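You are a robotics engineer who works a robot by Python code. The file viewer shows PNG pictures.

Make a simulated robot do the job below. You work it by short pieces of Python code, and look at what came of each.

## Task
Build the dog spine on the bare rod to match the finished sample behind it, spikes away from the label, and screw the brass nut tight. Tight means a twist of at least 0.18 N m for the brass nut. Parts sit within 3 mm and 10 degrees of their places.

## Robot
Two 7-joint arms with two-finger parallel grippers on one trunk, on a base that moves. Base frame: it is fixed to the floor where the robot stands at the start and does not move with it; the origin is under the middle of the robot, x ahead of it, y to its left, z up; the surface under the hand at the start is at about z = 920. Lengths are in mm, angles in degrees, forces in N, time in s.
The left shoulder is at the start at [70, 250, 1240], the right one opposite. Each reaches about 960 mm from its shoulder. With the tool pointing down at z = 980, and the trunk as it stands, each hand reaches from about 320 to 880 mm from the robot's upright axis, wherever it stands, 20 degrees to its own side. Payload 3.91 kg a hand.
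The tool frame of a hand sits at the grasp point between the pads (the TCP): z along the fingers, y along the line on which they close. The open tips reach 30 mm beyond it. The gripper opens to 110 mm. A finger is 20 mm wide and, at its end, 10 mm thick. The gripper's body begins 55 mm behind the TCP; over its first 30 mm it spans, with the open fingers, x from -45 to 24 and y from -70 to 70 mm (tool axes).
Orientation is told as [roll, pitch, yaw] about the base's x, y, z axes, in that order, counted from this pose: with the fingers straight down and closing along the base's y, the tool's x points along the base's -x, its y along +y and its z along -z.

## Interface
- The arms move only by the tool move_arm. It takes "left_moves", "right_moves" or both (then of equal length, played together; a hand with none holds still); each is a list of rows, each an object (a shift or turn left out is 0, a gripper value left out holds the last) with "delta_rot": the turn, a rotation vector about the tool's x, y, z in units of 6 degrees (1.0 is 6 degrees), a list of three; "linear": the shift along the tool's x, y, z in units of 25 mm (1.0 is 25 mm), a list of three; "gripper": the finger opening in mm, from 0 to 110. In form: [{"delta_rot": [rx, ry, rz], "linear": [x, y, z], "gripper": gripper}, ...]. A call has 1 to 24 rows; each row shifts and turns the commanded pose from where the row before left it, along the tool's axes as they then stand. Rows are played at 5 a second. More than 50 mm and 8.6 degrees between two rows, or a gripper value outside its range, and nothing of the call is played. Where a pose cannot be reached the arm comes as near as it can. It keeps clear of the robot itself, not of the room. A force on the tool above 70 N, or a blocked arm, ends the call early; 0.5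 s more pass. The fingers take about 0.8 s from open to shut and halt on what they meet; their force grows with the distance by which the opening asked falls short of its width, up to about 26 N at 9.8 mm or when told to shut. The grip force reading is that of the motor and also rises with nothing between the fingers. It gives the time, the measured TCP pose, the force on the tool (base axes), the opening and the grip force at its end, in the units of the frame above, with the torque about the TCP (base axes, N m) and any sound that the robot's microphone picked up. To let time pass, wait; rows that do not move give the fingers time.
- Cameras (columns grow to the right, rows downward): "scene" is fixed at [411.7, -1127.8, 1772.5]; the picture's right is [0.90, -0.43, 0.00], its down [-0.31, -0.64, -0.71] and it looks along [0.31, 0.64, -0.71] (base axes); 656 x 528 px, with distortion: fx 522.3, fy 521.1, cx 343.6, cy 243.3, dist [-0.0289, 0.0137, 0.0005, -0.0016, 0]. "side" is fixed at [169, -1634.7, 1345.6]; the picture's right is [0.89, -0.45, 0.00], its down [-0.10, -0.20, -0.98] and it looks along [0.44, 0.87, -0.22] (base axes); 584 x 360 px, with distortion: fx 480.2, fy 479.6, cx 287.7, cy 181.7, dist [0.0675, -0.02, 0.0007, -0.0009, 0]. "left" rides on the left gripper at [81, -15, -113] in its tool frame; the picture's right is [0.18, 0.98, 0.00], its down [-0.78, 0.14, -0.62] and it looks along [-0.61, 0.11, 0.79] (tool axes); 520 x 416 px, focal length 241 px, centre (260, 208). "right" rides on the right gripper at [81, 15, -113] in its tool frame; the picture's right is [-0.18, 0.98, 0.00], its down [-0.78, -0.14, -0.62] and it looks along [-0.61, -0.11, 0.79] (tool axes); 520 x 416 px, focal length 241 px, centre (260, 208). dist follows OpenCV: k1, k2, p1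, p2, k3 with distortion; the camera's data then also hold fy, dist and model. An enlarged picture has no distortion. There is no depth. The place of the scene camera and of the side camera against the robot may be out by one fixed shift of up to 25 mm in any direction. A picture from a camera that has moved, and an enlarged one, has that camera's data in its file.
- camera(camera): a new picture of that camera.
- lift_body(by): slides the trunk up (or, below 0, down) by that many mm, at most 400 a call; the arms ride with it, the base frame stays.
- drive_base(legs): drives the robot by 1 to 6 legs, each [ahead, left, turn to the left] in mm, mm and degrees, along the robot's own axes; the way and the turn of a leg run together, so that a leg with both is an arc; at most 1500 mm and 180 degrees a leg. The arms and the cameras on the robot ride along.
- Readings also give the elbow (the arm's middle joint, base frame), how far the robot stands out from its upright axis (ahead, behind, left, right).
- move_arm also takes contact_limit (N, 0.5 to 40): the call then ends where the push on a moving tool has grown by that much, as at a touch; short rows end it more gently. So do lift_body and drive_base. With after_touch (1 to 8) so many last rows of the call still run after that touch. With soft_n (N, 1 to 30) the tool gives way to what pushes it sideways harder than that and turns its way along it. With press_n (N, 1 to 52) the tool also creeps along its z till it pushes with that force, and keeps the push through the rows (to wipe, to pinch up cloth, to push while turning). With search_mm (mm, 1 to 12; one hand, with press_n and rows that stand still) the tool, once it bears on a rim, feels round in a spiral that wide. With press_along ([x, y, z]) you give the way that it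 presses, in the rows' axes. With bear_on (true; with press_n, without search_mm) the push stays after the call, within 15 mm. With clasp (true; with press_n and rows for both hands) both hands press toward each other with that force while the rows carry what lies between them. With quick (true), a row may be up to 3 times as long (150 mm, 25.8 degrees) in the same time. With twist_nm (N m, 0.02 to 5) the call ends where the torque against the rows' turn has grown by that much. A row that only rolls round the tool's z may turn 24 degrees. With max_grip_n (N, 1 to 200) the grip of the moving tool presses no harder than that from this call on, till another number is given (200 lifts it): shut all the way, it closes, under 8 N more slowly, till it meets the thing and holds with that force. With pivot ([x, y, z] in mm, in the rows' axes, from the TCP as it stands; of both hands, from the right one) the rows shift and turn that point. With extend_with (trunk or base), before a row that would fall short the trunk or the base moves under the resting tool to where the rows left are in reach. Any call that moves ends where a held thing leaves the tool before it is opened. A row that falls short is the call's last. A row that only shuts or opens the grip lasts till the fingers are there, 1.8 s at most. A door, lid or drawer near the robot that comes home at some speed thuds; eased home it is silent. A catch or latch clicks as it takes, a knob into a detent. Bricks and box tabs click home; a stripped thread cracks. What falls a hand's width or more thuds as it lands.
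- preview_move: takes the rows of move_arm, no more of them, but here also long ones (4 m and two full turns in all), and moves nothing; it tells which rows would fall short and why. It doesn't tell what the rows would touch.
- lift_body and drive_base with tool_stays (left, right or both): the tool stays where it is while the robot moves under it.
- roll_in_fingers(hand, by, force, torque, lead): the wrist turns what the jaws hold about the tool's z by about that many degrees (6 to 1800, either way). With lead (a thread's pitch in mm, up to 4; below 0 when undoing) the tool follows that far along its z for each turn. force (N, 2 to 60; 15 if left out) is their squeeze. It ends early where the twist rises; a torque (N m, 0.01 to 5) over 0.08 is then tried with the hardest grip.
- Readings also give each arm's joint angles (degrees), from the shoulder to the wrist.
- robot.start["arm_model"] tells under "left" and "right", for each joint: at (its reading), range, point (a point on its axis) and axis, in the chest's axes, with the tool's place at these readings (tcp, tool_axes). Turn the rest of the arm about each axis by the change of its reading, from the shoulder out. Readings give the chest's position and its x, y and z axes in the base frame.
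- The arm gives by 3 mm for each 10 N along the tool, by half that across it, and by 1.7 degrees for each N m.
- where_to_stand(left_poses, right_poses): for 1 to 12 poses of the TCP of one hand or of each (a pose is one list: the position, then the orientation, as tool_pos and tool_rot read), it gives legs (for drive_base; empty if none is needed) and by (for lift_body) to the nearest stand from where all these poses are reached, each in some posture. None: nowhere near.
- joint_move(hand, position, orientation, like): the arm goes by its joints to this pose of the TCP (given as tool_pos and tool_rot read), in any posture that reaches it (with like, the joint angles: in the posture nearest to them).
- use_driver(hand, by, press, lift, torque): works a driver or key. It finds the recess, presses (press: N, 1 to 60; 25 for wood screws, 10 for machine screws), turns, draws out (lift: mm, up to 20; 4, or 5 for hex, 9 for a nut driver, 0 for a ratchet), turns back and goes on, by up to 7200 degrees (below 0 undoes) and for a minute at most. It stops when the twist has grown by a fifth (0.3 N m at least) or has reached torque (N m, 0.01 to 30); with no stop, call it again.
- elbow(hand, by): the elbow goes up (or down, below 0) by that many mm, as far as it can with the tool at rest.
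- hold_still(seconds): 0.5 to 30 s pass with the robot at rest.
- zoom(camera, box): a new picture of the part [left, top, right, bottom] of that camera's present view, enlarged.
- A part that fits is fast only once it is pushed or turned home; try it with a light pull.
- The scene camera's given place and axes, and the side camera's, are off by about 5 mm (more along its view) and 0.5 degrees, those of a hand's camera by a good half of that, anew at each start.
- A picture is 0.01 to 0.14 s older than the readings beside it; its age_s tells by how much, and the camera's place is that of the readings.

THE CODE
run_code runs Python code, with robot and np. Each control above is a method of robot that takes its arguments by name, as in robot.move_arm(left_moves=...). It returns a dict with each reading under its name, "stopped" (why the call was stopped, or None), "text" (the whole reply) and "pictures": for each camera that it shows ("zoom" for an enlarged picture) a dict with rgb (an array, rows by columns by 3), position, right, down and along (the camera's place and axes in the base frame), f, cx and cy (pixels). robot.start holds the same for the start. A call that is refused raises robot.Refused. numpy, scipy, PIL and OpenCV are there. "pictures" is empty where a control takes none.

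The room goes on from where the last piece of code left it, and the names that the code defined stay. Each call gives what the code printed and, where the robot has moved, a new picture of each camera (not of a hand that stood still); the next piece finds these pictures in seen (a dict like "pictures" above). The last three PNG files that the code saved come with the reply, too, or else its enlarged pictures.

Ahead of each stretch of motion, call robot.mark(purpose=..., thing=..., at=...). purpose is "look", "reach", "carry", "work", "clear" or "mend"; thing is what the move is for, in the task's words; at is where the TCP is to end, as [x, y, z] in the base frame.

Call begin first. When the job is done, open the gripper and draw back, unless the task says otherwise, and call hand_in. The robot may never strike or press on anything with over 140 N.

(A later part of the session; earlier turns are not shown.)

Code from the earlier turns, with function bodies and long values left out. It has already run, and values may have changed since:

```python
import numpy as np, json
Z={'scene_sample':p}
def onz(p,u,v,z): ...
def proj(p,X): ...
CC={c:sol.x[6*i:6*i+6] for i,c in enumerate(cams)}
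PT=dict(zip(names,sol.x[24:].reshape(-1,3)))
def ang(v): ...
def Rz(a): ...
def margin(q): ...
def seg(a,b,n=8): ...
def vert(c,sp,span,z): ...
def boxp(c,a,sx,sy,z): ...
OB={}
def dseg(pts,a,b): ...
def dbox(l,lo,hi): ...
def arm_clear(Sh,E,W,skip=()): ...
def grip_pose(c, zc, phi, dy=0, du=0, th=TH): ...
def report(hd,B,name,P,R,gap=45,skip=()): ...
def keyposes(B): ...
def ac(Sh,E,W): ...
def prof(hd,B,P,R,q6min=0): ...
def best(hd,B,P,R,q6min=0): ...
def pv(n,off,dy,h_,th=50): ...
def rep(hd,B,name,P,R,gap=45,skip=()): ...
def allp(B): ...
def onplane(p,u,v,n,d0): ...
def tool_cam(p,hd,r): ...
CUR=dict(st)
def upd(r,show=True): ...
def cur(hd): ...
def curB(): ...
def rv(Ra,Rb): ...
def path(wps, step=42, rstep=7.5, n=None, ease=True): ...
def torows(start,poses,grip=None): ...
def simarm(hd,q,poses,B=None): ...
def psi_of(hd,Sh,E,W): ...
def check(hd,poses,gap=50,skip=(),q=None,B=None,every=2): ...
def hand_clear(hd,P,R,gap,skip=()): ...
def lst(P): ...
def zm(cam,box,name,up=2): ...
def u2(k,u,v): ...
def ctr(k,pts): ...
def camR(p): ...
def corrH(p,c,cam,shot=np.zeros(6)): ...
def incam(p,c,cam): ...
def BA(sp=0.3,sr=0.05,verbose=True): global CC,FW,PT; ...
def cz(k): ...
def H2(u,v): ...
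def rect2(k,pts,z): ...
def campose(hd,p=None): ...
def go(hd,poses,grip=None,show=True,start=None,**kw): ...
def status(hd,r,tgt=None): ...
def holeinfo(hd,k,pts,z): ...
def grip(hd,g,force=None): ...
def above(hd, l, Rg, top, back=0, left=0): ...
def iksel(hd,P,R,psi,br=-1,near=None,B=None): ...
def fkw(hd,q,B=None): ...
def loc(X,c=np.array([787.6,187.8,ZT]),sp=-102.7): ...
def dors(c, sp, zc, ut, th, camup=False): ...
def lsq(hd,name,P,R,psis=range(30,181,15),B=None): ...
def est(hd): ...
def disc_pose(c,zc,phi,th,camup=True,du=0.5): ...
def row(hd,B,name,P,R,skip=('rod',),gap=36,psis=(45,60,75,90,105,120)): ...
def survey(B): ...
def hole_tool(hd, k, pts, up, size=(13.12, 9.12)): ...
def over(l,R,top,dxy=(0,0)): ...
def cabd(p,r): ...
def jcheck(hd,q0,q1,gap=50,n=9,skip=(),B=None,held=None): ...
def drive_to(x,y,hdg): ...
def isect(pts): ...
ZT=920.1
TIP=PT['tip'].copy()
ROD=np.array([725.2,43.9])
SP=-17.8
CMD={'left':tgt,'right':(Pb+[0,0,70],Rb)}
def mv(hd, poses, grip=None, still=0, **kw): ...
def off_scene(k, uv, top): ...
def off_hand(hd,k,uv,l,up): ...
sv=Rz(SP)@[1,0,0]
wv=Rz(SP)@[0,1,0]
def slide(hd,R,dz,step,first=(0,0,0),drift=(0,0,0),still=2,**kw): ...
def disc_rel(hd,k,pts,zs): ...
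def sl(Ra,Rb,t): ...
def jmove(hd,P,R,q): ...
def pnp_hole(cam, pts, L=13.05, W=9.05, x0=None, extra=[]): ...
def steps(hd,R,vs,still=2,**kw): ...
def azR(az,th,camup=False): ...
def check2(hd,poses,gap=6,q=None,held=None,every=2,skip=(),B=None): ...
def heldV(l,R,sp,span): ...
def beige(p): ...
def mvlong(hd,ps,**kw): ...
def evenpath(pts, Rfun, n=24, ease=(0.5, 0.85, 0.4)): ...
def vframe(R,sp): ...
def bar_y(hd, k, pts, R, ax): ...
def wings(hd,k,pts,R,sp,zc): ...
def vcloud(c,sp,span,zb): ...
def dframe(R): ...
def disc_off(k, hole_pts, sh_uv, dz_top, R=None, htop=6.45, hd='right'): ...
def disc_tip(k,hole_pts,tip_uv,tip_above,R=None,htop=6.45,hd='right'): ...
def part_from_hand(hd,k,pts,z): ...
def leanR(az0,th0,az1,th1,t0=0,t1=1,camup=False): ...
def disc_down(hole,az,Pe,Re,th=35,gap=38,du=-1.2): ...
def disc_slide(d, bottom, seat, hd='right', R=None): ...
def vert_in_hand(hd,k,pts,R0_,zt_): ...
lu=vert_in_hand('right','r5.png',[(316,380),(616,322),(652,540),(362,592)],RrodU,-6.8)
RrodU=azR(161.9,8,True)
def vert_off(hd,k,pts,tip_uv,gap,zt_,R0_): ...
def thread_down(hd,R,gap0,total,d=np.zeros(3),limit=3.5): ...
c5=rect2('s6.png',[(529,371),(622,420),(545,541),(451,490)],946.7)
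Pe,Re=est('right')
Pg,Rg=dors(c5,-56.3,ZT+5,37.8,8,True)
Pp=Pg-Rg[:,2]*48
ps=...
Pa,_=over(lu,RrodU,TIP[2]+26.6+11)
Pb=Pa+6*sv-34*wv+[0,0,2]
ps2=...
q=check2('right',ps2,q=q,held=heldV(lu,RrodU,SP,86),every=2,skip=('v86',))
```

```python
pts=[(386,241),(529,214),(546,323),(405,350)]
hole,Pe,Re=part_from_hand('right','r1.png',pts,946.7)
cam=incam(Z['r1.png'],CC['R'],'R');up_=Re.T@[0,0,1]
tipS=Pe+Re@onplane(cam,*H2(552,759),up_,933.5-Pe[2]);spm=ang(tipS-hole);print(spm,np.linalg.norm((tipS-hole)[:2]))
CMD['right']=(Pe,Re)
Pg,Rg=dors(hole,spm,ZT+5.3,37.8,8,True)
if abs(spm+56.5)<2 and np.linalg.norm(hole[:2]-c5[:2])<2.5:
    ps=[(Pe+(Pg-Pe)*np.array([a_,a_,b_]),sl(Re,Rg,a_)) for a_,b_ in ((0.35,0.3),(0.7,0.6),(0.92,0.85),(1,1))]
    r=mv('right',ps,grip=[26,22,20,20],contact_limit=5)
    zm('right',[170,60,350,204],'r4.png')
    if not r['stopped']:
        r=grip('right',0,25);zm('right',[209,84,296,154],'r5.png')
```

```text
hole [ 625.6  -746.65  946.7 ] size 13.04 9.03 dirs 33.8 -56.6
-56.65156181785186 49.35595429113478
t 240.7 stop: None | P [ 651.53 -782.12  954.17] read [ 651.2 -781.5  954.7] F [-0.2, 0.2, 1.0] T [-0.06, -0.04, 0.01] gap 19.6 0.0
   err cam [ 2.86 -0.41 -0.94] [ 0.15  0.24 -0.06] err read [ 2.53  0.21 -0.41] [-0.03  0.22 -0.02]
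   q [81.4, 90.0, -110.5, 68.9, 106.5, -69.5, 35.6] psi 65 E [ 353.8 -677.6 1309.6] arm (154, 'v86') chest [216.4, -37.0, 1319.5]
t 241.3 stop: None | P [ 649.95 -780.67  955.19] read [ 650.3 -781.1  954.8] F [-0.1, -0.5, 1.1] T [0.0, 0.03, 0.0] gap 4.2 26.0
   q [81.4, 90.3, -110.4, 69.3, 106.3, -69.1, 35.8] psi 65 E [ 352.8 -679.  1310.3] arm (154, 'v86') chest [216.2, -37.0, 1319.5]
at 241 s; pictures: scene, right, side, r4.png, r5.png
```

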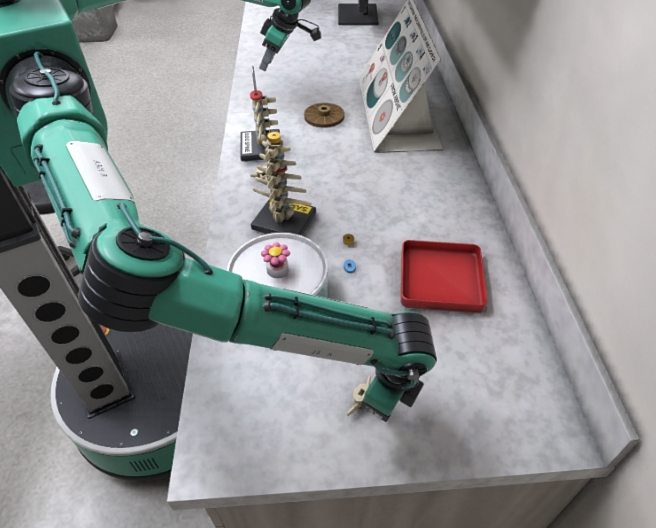

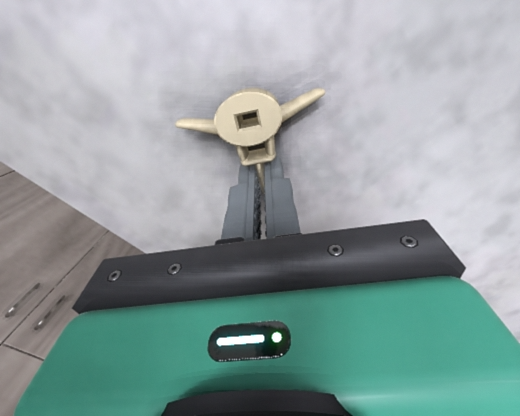

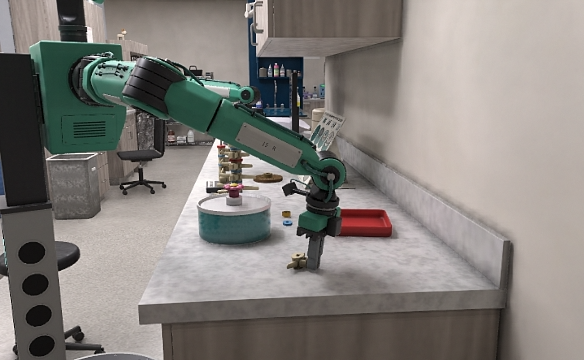

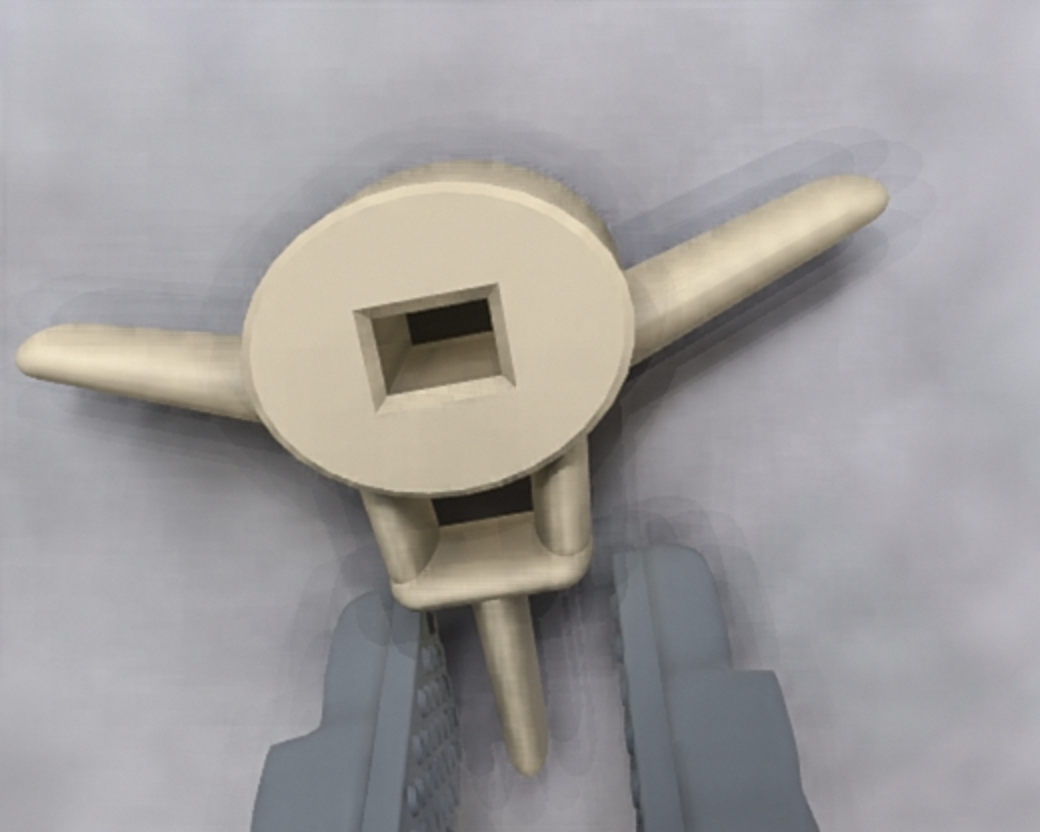

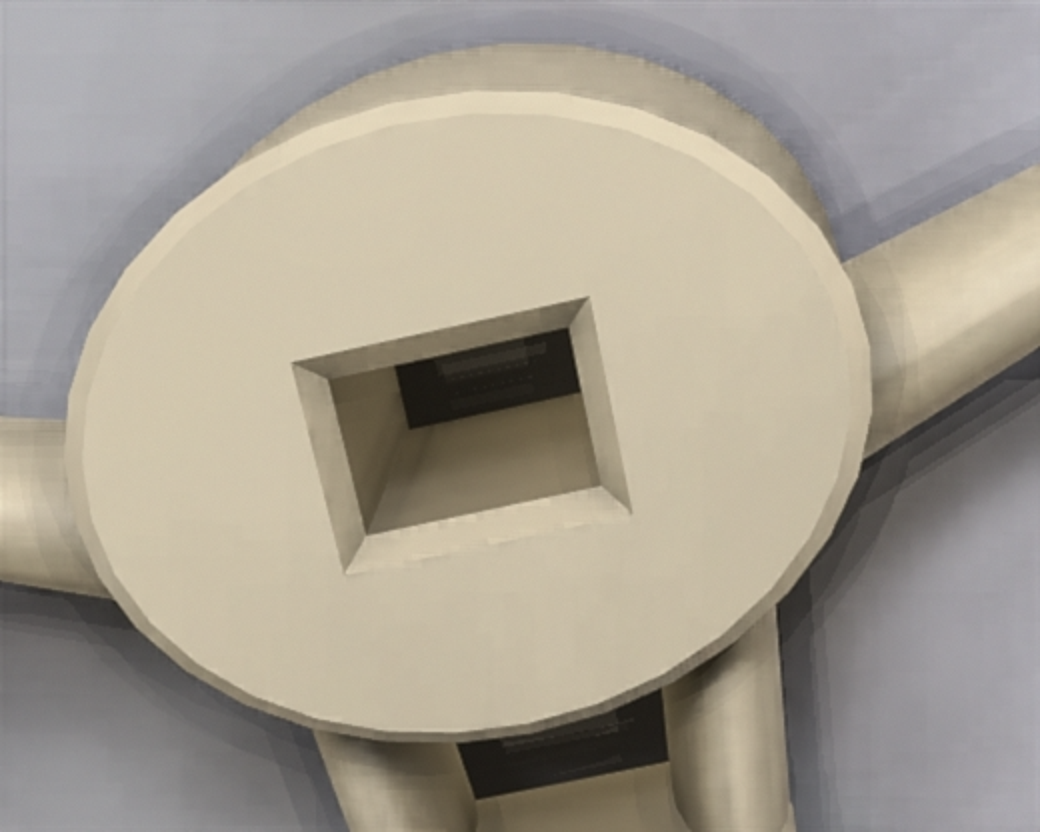

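```python
Pe,Re=est('right');CMD['right']=(Pe,Re);zt4=946.7-Pe[2];print(zt4)
R0u=azR(162.2,8,True)
lu=vert_in_hand('right','r5.png',[(291,362),(590,295),(632,513),(345,575)],R0u,zt4)
OB.pop('v86',None)
RrodU=azR(162.2-1.6,8,True)
Pa,_=over(lu,RrodU,TIP[2]+26.6+10);Pb=Pa+6*sv-34*wv+[0,0,2];Pl,_=over(lu,RrodU,1086.4+26.7)
ps=evenpath([Pe,Pe+[0,0,45],[720,-660,1090],[803,-420,1140],[806,-270,1155],[770,-110,1190],Pb,Pa],leanR(123.3,8,160.6,8,0.05,0.95,True),23)
robot.mark(purpose='carry',thing='fourth vertebra',at=lst(Pl))
r=mv('right',ps)
zm('right',[209,84,296,154],'r5.png');zm('side',[205,105,245,135],'sd9.png')
```

```text
-8.254234055205757
hole (dorsal,wing,up) [-41.58  -0.83  -8.25] size 13.21 9.21 dirs 92.15 1.85
rows 23 largest step [43.32  1.91]
t 247.1 stop: None | P [ 768.25   28.87 1210.3 ] read [ 767.1   30.4 1210.5] F [0.4, 0.4, -0.1] T [0.0, 0.01, -0.02] gap 4.2 25.9
   err cam [ 3.56 -2.    3.7 ] [ 0.33  0.03 -0.38] err read [ 2.41 -0.47  3.9 ] [ 0.25  0.12 -0.43]
   q [99.8, 16.4, -90.8, 89.9, 107.2, -90.5, 98.5] psi 85 E [ 689.8 -338.8 1383.6] arm (156, 'sample') chest [218.1, -34.6, 1319.8]
at 247 s; pictures: scene, right, side, r5.png, sd9.png
```

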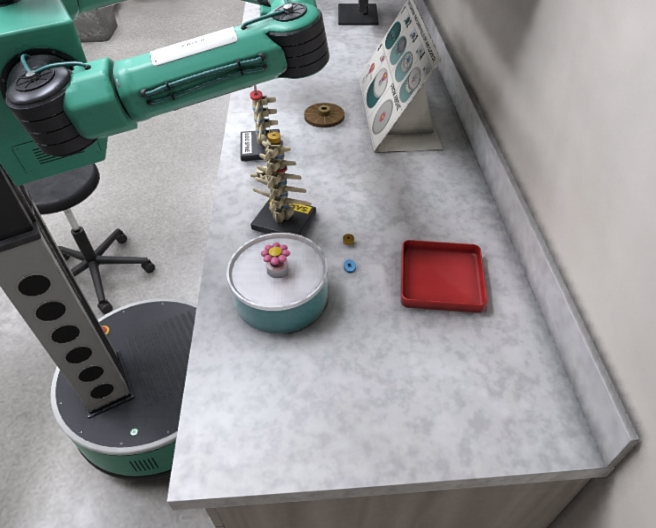

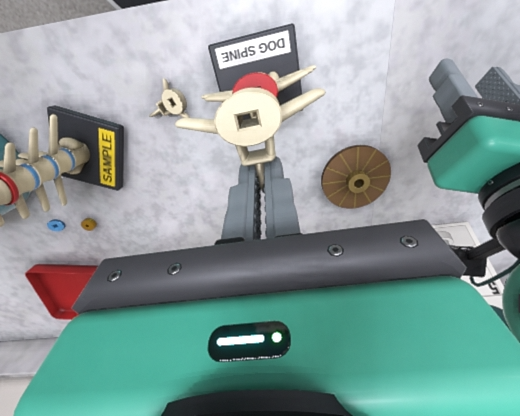

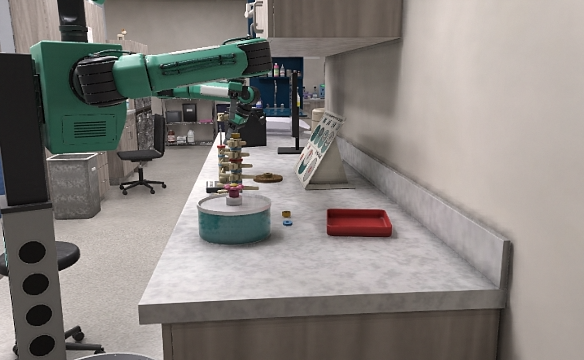

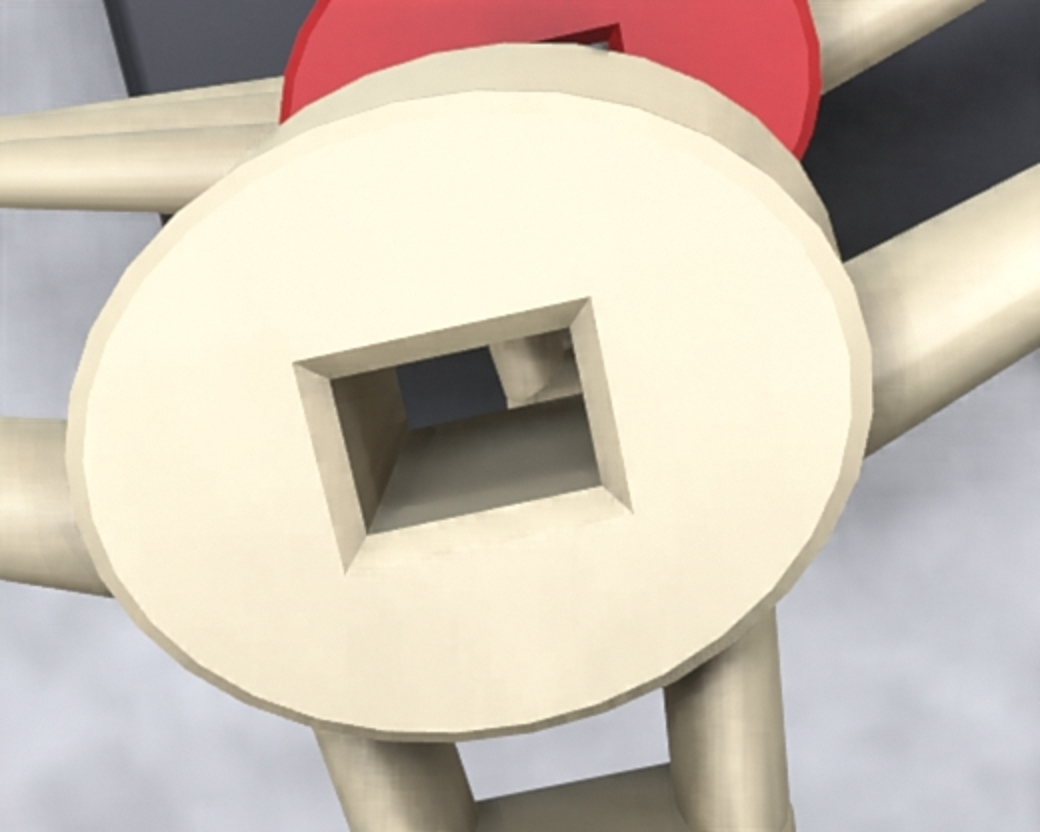

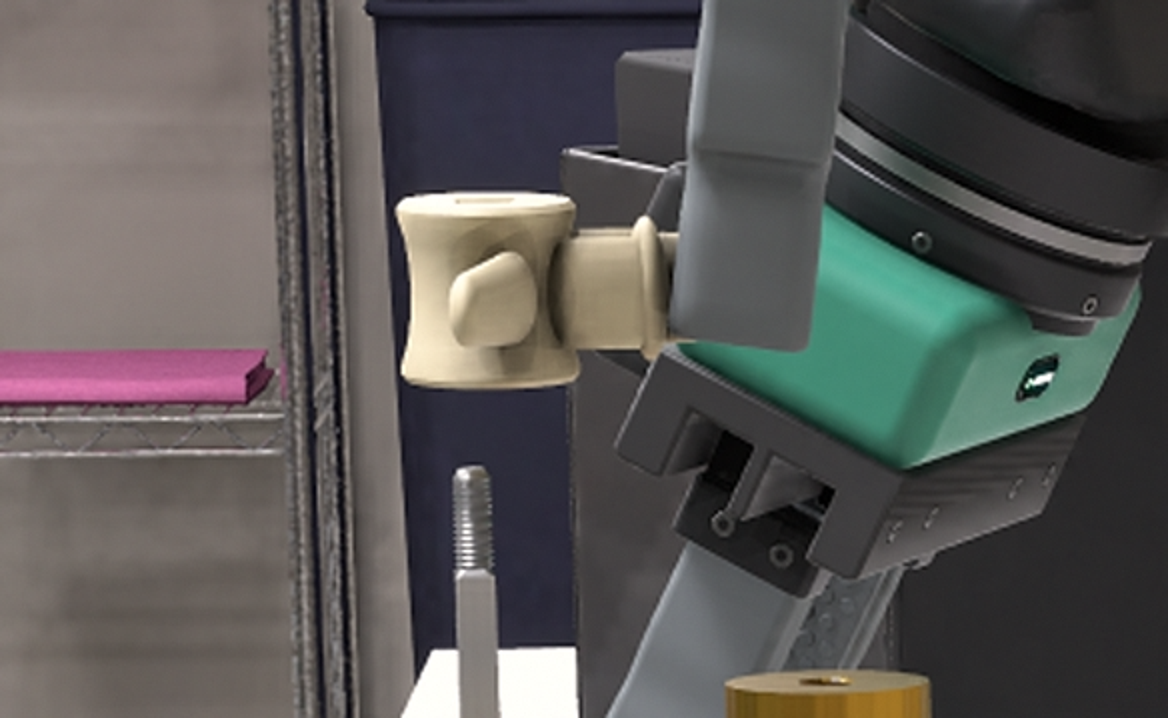

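```python
d=-3.4*sv+0.6*wv
r=steps('right',RrodU,[d*0.6+[0,0,-5.5],d*0.4+[0,0,-4.3],[0,0,-1.7]],still=0)
zm('right',[209,84,296,154],'r5.png');zm('side',[205,105,245,135],'sd9.png')
```

```text
t 248.0 stop: None | P [ 765.33   28.87 1197.33] read [ 764.7   31.1 1196.6] F [1.0, 0.1, -0.3] T [0.0, 0.0, -0.02] gap 4.2 26.2
   q [98.8, 16.4, -91.3, 90.9, 106.2, -89.5, 99.1] psi 85 E [ 691.8 -339.  1378.2] arm (152, 'sample') chest [218.0, -34.5, 1319.8]
at 248 s; pictures: scene, right, side, r5.png, sd9.png
```

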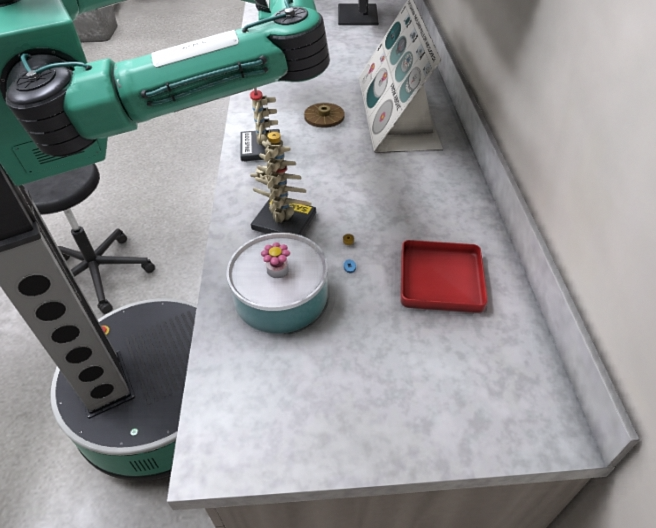

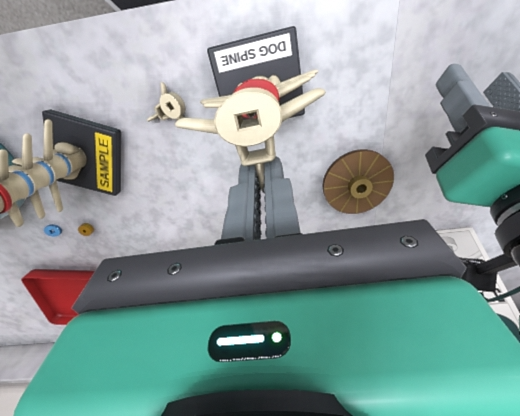

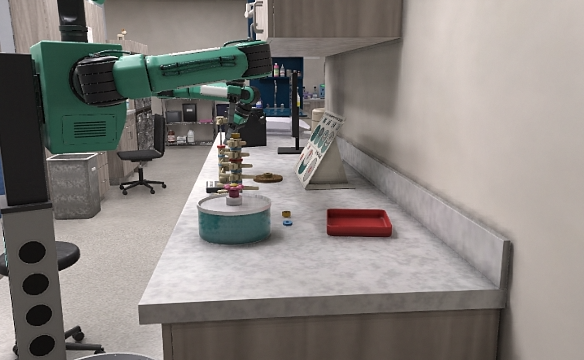

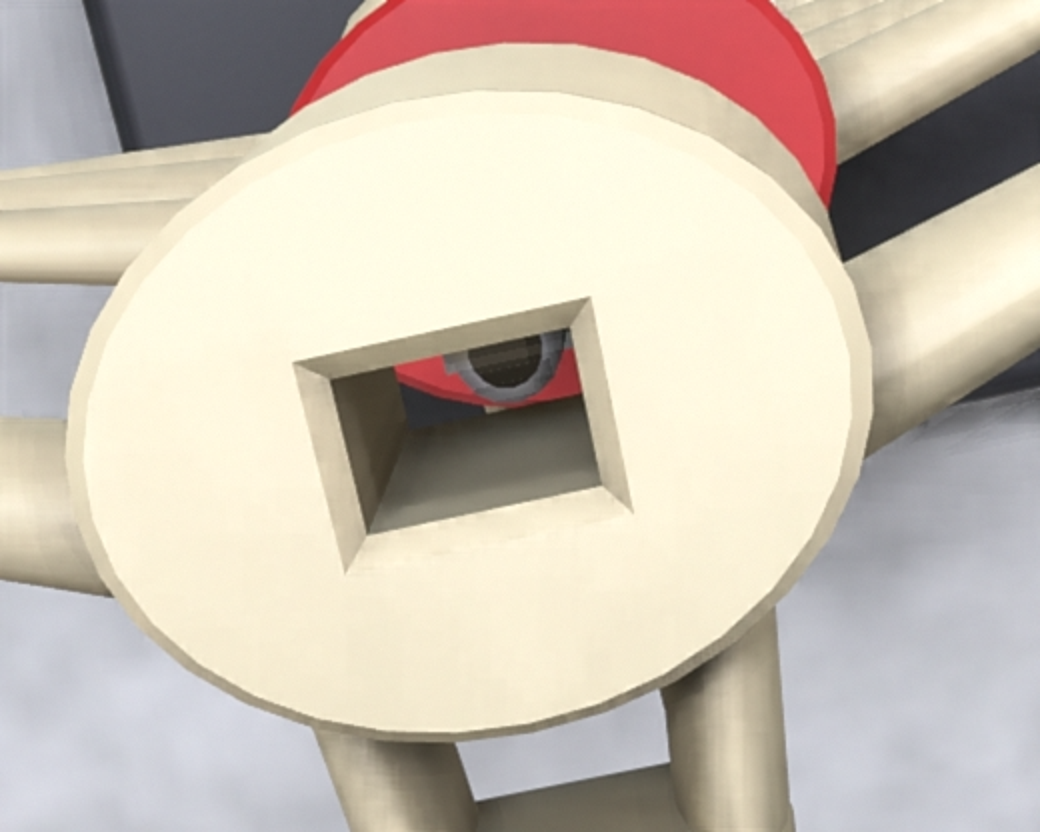

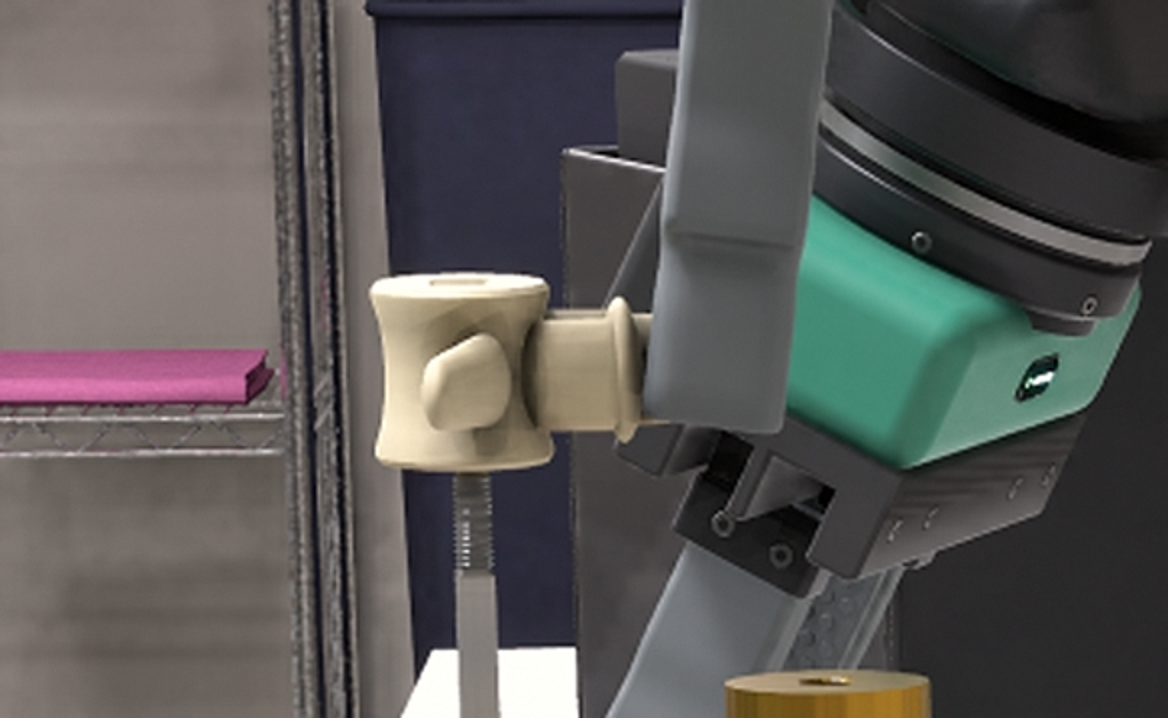

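```python
o=vert_off('right','r5.png',[(292,362),(591,295),(633,513),(345,575)],(504,351),0.9,zt4,RrodU)
if abs(o[1])<1.2:
    r=thread_down('right',RrodU,0.9,TIP[2]+0.9-1086.6,0.9*sv+o[1]*wv)
    zm('right',[170,40,350,184],'r6.png');zm('side',[205,120,245,150],'sd9.png')
```

```text
hole [-41.58   0.69  -8.25] dir 90.06 tip [-40.9    0.82 -35.75] rod-hole [0.68 0.12] tool tilt error [ 0.23  0.09 -0.43]
[ 0.7  2.   4.   8.  12.  14.3 15.5 16.6 17.7 19.2 22.2 32.6 42.9 53.3 63.6 68.6 71.6 73.4 74.6 75.6 76.6 77.6 78.6]
t 254.1 stop: stopped in row 23 (right hand): the force on the tool changed by as much as was asked; the commanded pose now lies on the row's line, as far along as the tool got | P [ 765.94   29.21 1122.12] read [ 764.7   30.9 1121. ] F [0.6, -0.6, -0.4] T [0.02, 0.0, 0.01] gap 4.2 25.8
   q [92.5, 16.4, -94.3, 91.5, 100.2, -84.8, 98.9] psi 86 E [ 697.4 -339.6 1333.3] arm (112, 'rod') chest [218.1, -34.6, 1319.8]
    stopped in row 23 (right hand): the force on the tool changed by as much as was asked; the commanded pose now lies on the row's line, as far along as the tool got
at 254 s; pictures: scene, right, side, r6.png, sd9.png
```

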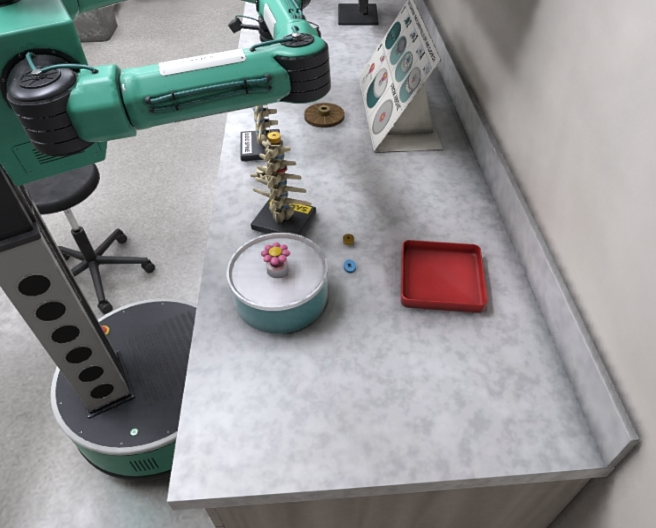

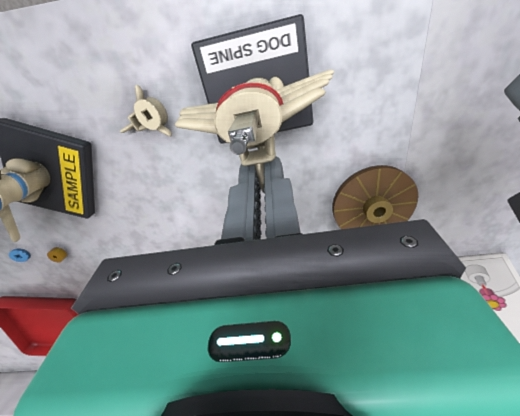

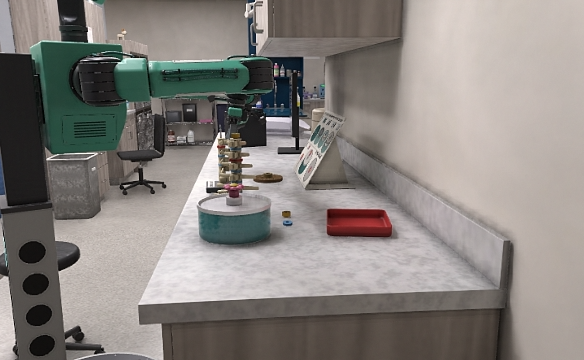

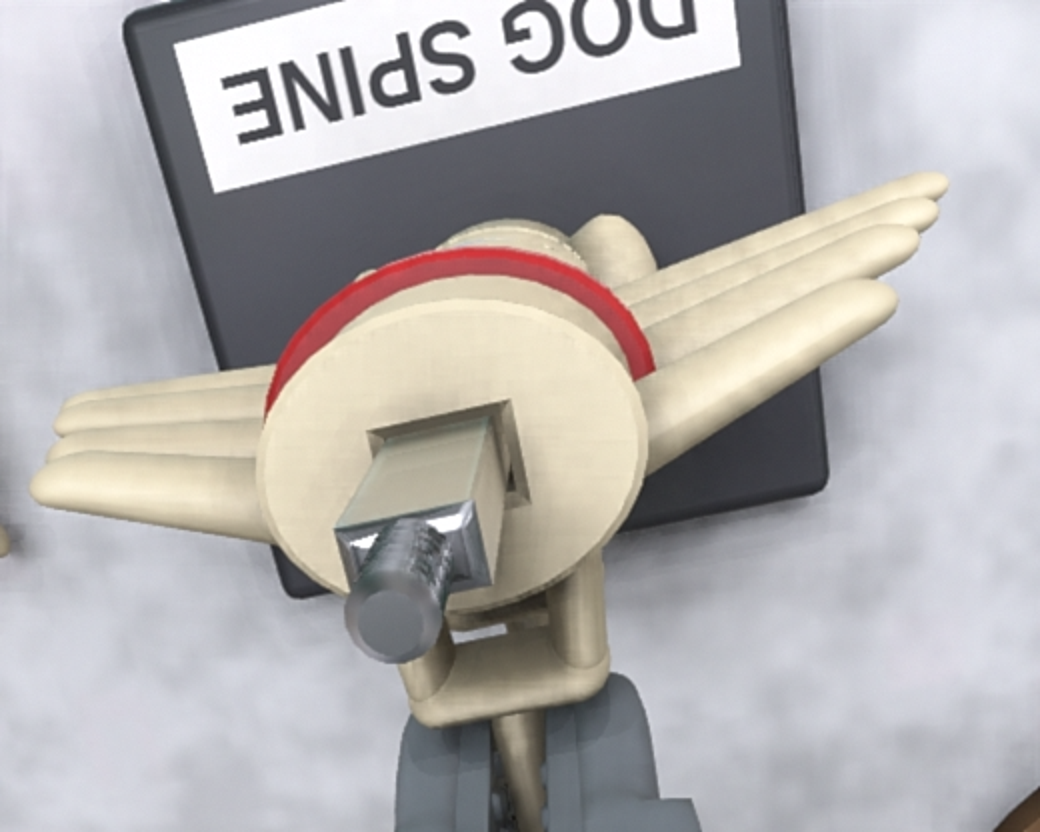

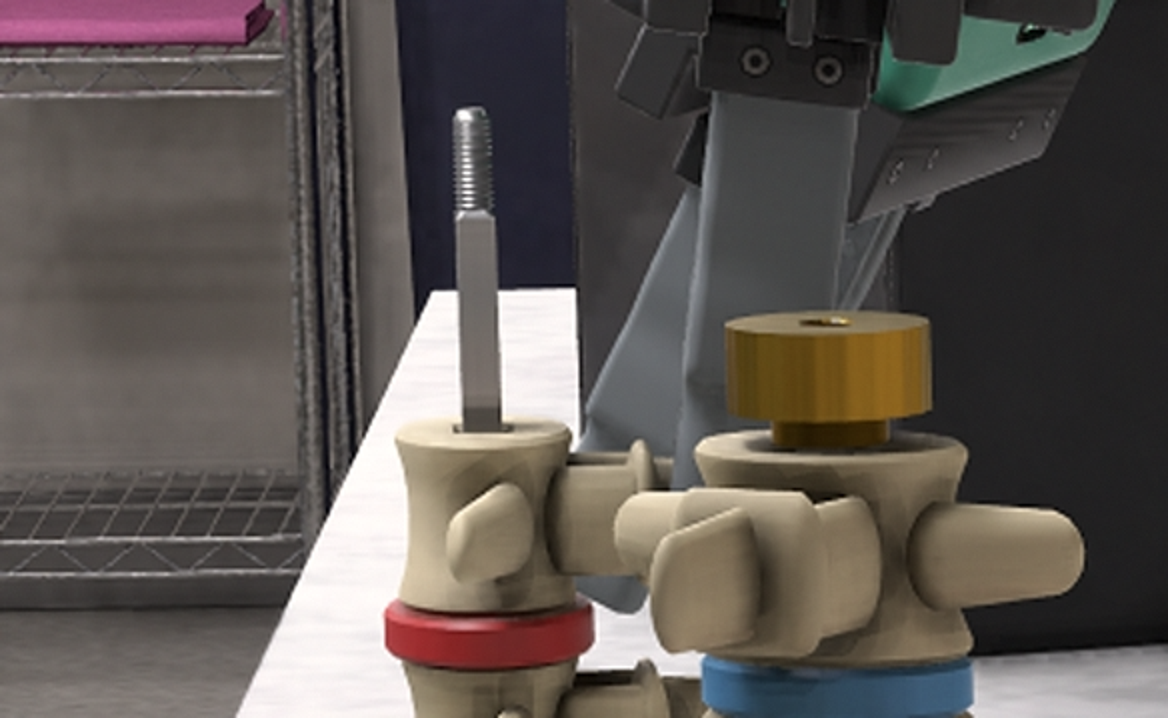

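```python
zm('scene',[220,220,370,340],'s6.png')
OB['stack']=np.r_[OB['stack'],vcloud(ROD,SP,86,1086.3)]
def armcloud(hd,q,gap):
    P,R,Sh,E,W=fkw(hd,np.array(q,float));pts=[]
    sph=np.array([[x,y,z] for x in(-1,0,1) for y in(-1,0,1) for z in(-1,0,1) if (x,y,z)!=(0,0,0)],float);sph/=np.linalg.norm(sph,axis=1)[:,None]
    for t in np.linspace(0,1,9): pts+=list(E+(W-E)*t+52*sph)
    for z in(-150,-120): pts+=list(P+R@[0,0,z]+38*sph)
    pts+=list(P+R@[88,15 if hd=='right' else -15,-122]+22*sph)
    for x in(-45,-10,24):
        for y in(-57,0,57):
            for z in(-55,-105): pts.append(P+R@[x,y,z])
    for y in(-gap/2-10,gap/2+10):
        for z in(-30,0,30): pts+=[P+R@[10,y,z],P+R@[-10,y,z]]
    return np.array(pts)
OB['left']=armcloud('left',CUR['left_joint angles'],38);print(fkw('left',np.array(CUR['left_joint angles'])))
F=OB['flower'];print(F.shape,np.linalg.norm(F[:,:2]-[582,-474],axis=1).max(),F[:,2].max())
for th in (12,20,28):
    Pd,Rd=disc_pose(PT['b2'],ZT+0.6,253,th,True,du=-0.6);row('right',curB(),f'b2 in th{th}',Pd,Rd,gap=38)
    l_=Rd.T@(np.array([*PT['b2'][:2],926.7])-Pd);R_=azR(252.2,th,True)
    for top in (TIP[2]+17,1119.5):
        row('right',curB(),f'   rod {top:.0f}',over(l_,R_,top)[0],R_,gap=27,skip=('rod','stack'))
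```

```text
(array([ 818.28,  219.57, 1096.81]), array([[ 0.71, -0.61, -0.35],
       [-0.54, -0.79,  0.28],
       [-0.45, -0.  , -0.89]]), array([ 261.93,  222.7 , 1319.8 ]), array([ 612.54,  415.14, 1299.07]), array([ 885.75,  167.  , 1266.48]))
(514, 3) 100.70710678118655 1059.0
   b2 in th12     (14, 'flower')      93s  93s  89f  65f  35f  -2f [  82   70 -107  104   74  -76  -29]
      rod 1179    (82, 'left')       100l 100l 100l 100l    -    - [106   9 -98  92 108 -95  14]
      rod 1120    (75, 'left')        75l  75l  75l  75l  34s    - [ 101    9 -102   93  104  -91   15]
   b2 in th20     (19, 'flower')        -  70s  70s  62f  29f  -9f [  81   66 -108  103   71  -84  -25]
      rod 1179    (65, 'left')        76l  76l  76l  76l    -    - [ 105    5  -99   87  109 -103   13]
      rod 1120    (48, 'left')        48l  48l  48l  48l    -    - [ 100    4 -102   87  106  -99   14]
   b2 in th28     (26, 'flower')        -  53s  53s  53s  21f    - [  80   62 -108  102   68  -91  -22]
      rod 1179    (47, 'left')        47l  47l  47l    -    -    - [ 103    1  -99   81  110 -111   12]
      rod 1120    (21, 'left')        21l  21l  21l    -    -    - [  99    0 -102   82  107 -107   12]
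at 254 s; pictures: s6.png
```

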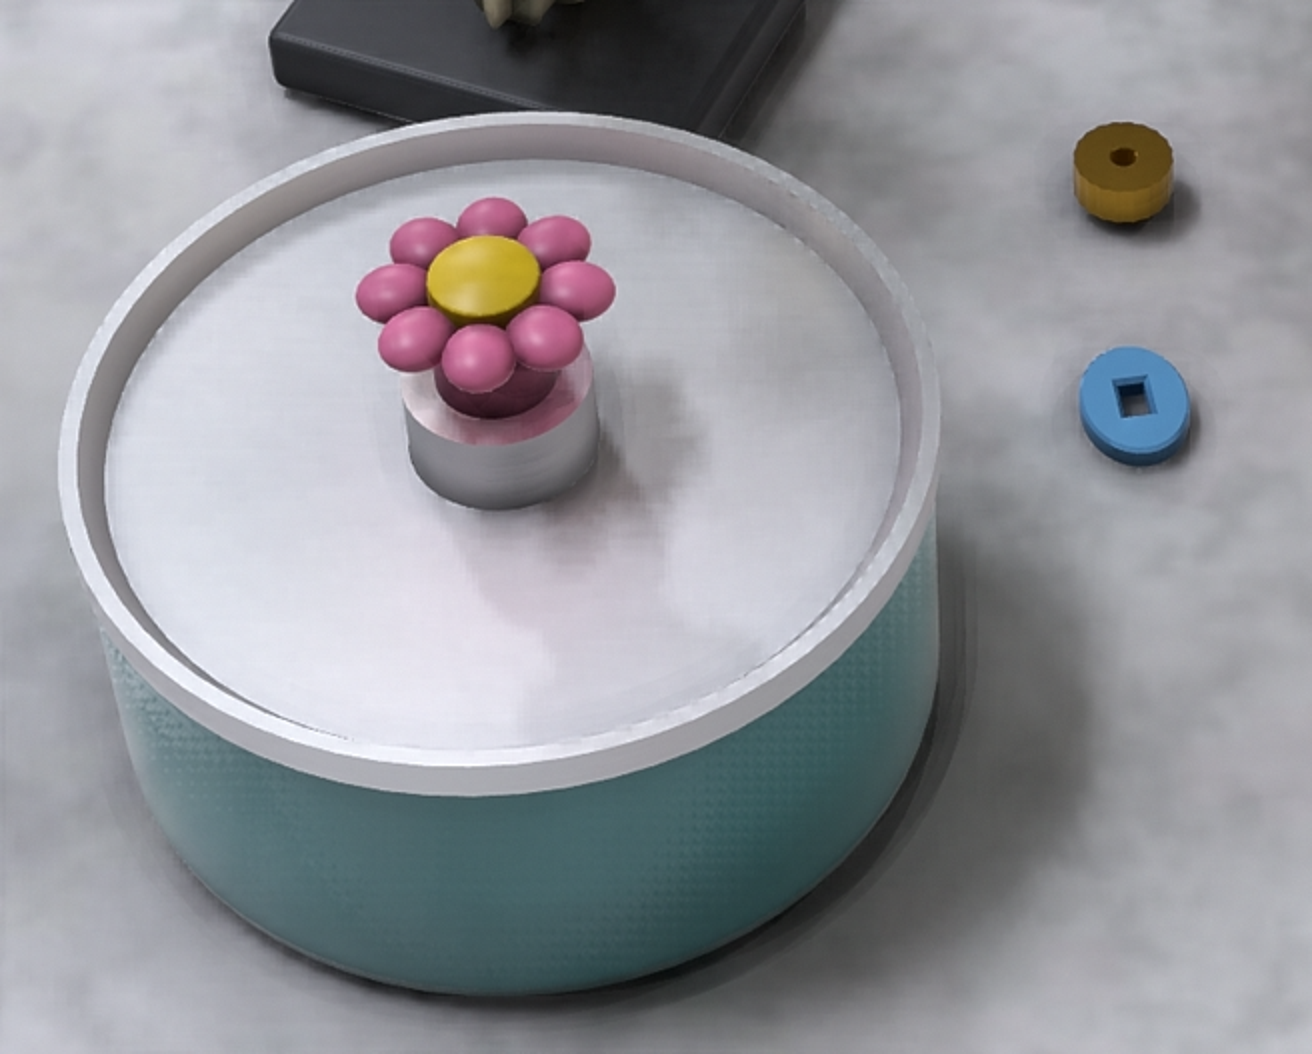

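```python
from scipy.optimize import least_squares
rim=[(58,460),(941,400),(540,111),(480,767),(70,390),(930,330),(700,130),(380,131)]
zm('side',[190,185,287,245],'sd6.png')
for z in (990,1000,1010):
    Pp_=np.array([onz(cz('s6.png'),*H2(u,v),z) for u,v in rim])[:,:2]
    s=least_squares(lambda x:np.linalg.norm(Pp_-x[:2],axis=1)-x[2],[582,-474,100]);x=s.x
    a=np.radians(np.arange(0,360,2));C=np.c_[x[0]+x[2]*np.cos(a),x[1]+x[2]*np.sin(a),np.full(len(a),z)];uv=proj(cz('sd6.png'),C)*2+.5
    print(z,x,np.abs(s.fun).max().round(1),uv.min(0),uv.max(0))
cb=rect2('s6.png',[(1112,378),(1149,375),(1158,414),(1120,417)],926.7)
```

```text
990 [ 588.35 -452.82   99.87] 0.9 [ 74.43 153.06] [972.83 389.71]
1000 [ 585.94 -461.7    98.57] 0.9 [ 78.98 123.05] [973.22 353.64]
1010 [ 583.54 -470.57   97.27] 0.9 [83.61 92.5 ] [973.61 316.98]
s6.png c [ 746.38 -457.57  926.7 ] a 9.32 -19.3 b 13.16 -107.0
at 254 s; pictures: sd6.png
```

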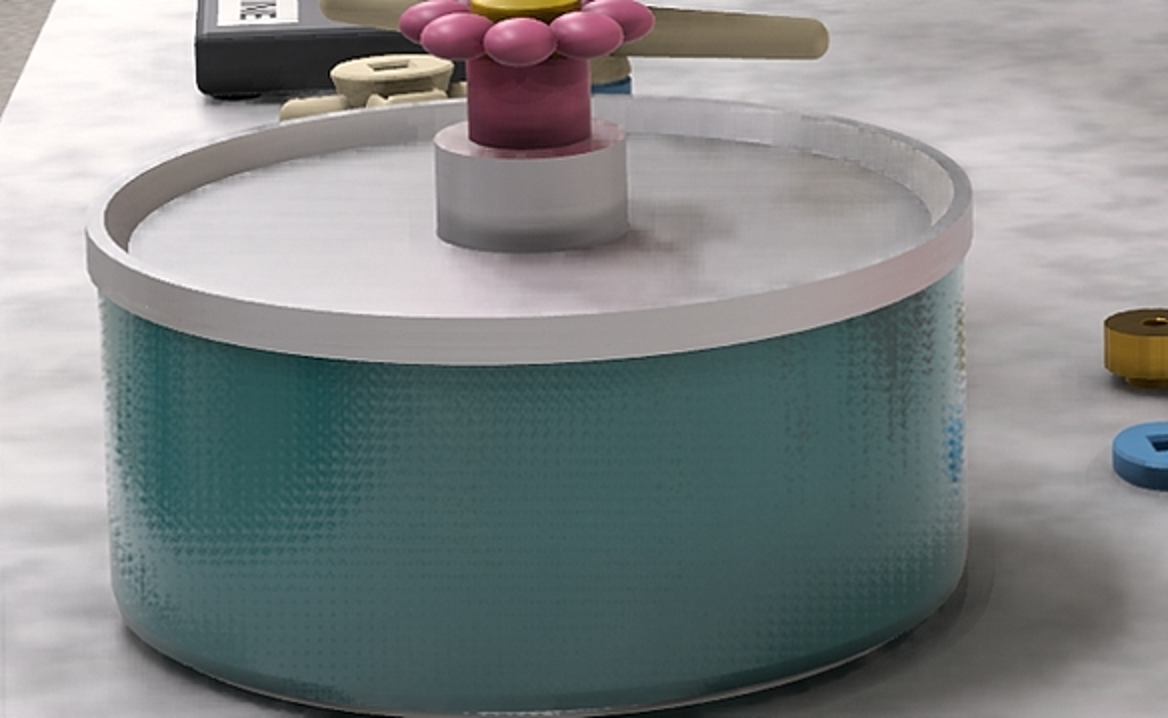

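```python
a=np.radians(np.arange(0,360,3));RIM=np.concatenate([np.c_[583.6+97.3*np.cos(a),-470.3+97.3*np.sin(a),np.full(len(a),z)] for z in (1009.5,998,980)])
OB['flower']=np.r_[RIM,F[np.linalg.norm(F[:,:2]-[582,-474],axis=1)<60],F[F[:,2]<975]]
for th in (16,20,24):
    Pd,Rd=disc_pose(cb,ZT+0.6,252,th,True,du=-0.6);l=(RIM-Pd)@Rd
    print(th,dbox(l,[-24,-57,-110],[24,57,-55]).min().round(1),hand_clear('right',Pd,Rd,38))
TH5=20
Pe,Re=est('right');CMD['right']=(Pe,Re)
Pd,Rd=disc_pose(cb,ZT+0.6,252,TH5,True,du=-0.6);Pp=Pd+[0,0,36]+Rz(72)@[10,-4,0]
ps=evenpath([Pe,Pe+36*sv+[0,0,8],[830,-110,1130],[830,-300,1085],[785,-415,1020],Pp],leanR(160.2,8,252,TH5,0.08,0.95,True),17)
q=check2('right',ps+[(Pd,Rd)],38,every=1)
```

```text
16 11.1 (16, 'flower')
20 14.5 (19, 'flower')
24 18.0 (22, 'flower')
rows 17 largest step [35.87  6.76]
0 [ 782.   27. 1126.] hand (17, 'stack') arm (77, 'left') cab 88 F psi 86 [ 92  17 -94  88 101 -86  96] err 0.0 
1 [ 808.    5. 1130.] hand (29, 'stack') arm (87, 'left') cab 78 F psi 86 [ 92  18 -94  85 101 -87  89] err 0.0 
2 [ 820.  -28. 1130.] hand (45, 'stack') arm (110, 'left') cab 74 F psi 86 [ 92  22 -94  85 101 -89  79] err 0.0 
3 [ 826.  -64. 1130.] hand (71, 'stack') arm (126, 'sample') cab 72 F psi 86 [ 92  25 -94  86 102 -91  70] err 0.0 
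4 [ 830.  -99. 1130.] hand (103, 'stack') arm (128, 'sample') cab 72 F psi 86 [ 92  29 -94  87 102 -92  61] err 0.0 
5 [ 830. -135. 1129.] hand (138, 'stack') arm (130, 'sample') cab 77 W psi 86 [ 92  32 -94  88 101 -94  52] err 0.0 
6 [ 830. -171. 1124.] hand (137, 'sample') arm (131, 'sample') cab 83 W psi 86 [ 92  36 -95  89 100 -96  43] err 0.0 
7 [ 830. -206. 1116.] hand (116, 'sample') arm (130, 'sample') cab 92 W psi 86 [ 92  39 -96  90  99 -97  34] err 0.0 
8 [ 830. -240. 1105.] hand (104, 'sample') arm (129, 'sample') cab 102 W psi 85 [ 91  42 -97  91  97 -97  25] err 0.0 
9 [ 830. -274. 1094.] hand (95, 'sample') arm (129, 'sample') cab 115 W psi 84 [ 91  45 -98  91  95 -97  16] err 0.0 
10 [ 830. -308. 1082.] hand (79, 'sample') arm (129, 'sample') cab 127 W psi 83 [ 90  48 -99  92  92 -97   6] err 0.0 
11 [ 823. -340. 1068.] hand (74, 'sample') arm (126, 'sample') cab 144 W psi 82 [  90   51 -101   93   89  -96   -2] err 0.0 
12 [ 811. -369. 1051.] hand (73, 'sample') arm (117, 'sample') cab 165 W psi 81 [  89   55 -102   95   86  -95   -9] err 0.0 
13 [ 796. -397. 1033.] hand (68, 'nut') arm (105, 'sample') cab 190 W psi 80 [  88   58 -104   98   82  -93  -16] err 0.0 
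14 [ 780. -422. 1014.] hand (52, 'nut') arm (92, 'sample') cab 218 W psi 78 [  87   62 -106  101   78  -90  -22] err 0.0 
15 [ 763. -440.  997.] hand (45, 'flower') arm (82, 'sample') cab 243 W psi 77 [  86   65 -107  103   75  -88  -25] err 0.0 
16 [ 754. -448.  988.] hand (36, 'flower') arm (81, 'sample') cab 255 W psi 77 [  85   66 -108  104   74  -87  -25] err 0.0 
17 [ 747. -456.  952.] hand (19, 'flower') arm (71, 'sample') cab 292 W psi 74 [  82   66 -110  103   71  -83  -25] err 0.0
at 254 s; pictures: none, as the robot has not moved
```

```python
Pd,Rd=disc_pose(cb,ZT+0.6,252,TH5,True,du=-2.0);Pp=Pd+[0,0,36]+Rz(72)@[10,-4,0]
ps=evenpath([Pe,Pe+36*sv+[0,0,8],[828,-110,1128],[826,-300,1085],[785,-415,1020],Pp],leanR(160.2,8,252,TH5,0.08,0.95,True),16)
robot.mark(purpose='clear',thing='fourth vertebra',at=lst(ps[1][0]))
r=grip('right',22)
robot.mark(purpose='reach',thing='last blue disc',at=lst(Pd))
r=mv('right',ps,grip=[22,24,30]+[38]*(len(ps)-3))
zm('right',[200,110,330,214],'r1.png')
zm('side',[200,110,330,230],'sd9.png')
```

```text
rows 16 largest step [38.06  7.21]
t 254.6 stop: None | P [ 765.85   29.55 1122.3 ] read [ 764.6   31.2 1121.2] F [0.2, -0.3, -0.8] T [0.0, -0.02, 0.0] gap 22.2 0.1
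   q [92.5, 16.4, -94.3, 91.4, 100.2, -84.8, 98.9] psi 86 E [ 697.4 -339.6 1333.3] arm (80, 'left') chest [218.1, -34.4, 1319.8]
t 258.3 stop: None | P [ 754.33 -447.29  987.55] read [ 753.8 -447.9  986.9] F [-0.5, -0.6, -0.9] T [0.03, 0.01, 0.01] gap 38.4 0.0
   err cam [ 0.17 -0.72 -0.76] [ 0.23  0.2  -0.29] err read [-0.36 -1.33 -1.41] [ 0.15  0.15 -0.17]
   q [85.3, 65.9, -107.2, 105.0, 73.5, -87.8, -24.5] psi 77 E [ 512.3 -618.4 1300.3] arm (82, 'sample') chest [217.4, -36.8, 1320.1]
at 258 s; pictures: scene, right, side, r1.png, sd9.png
```

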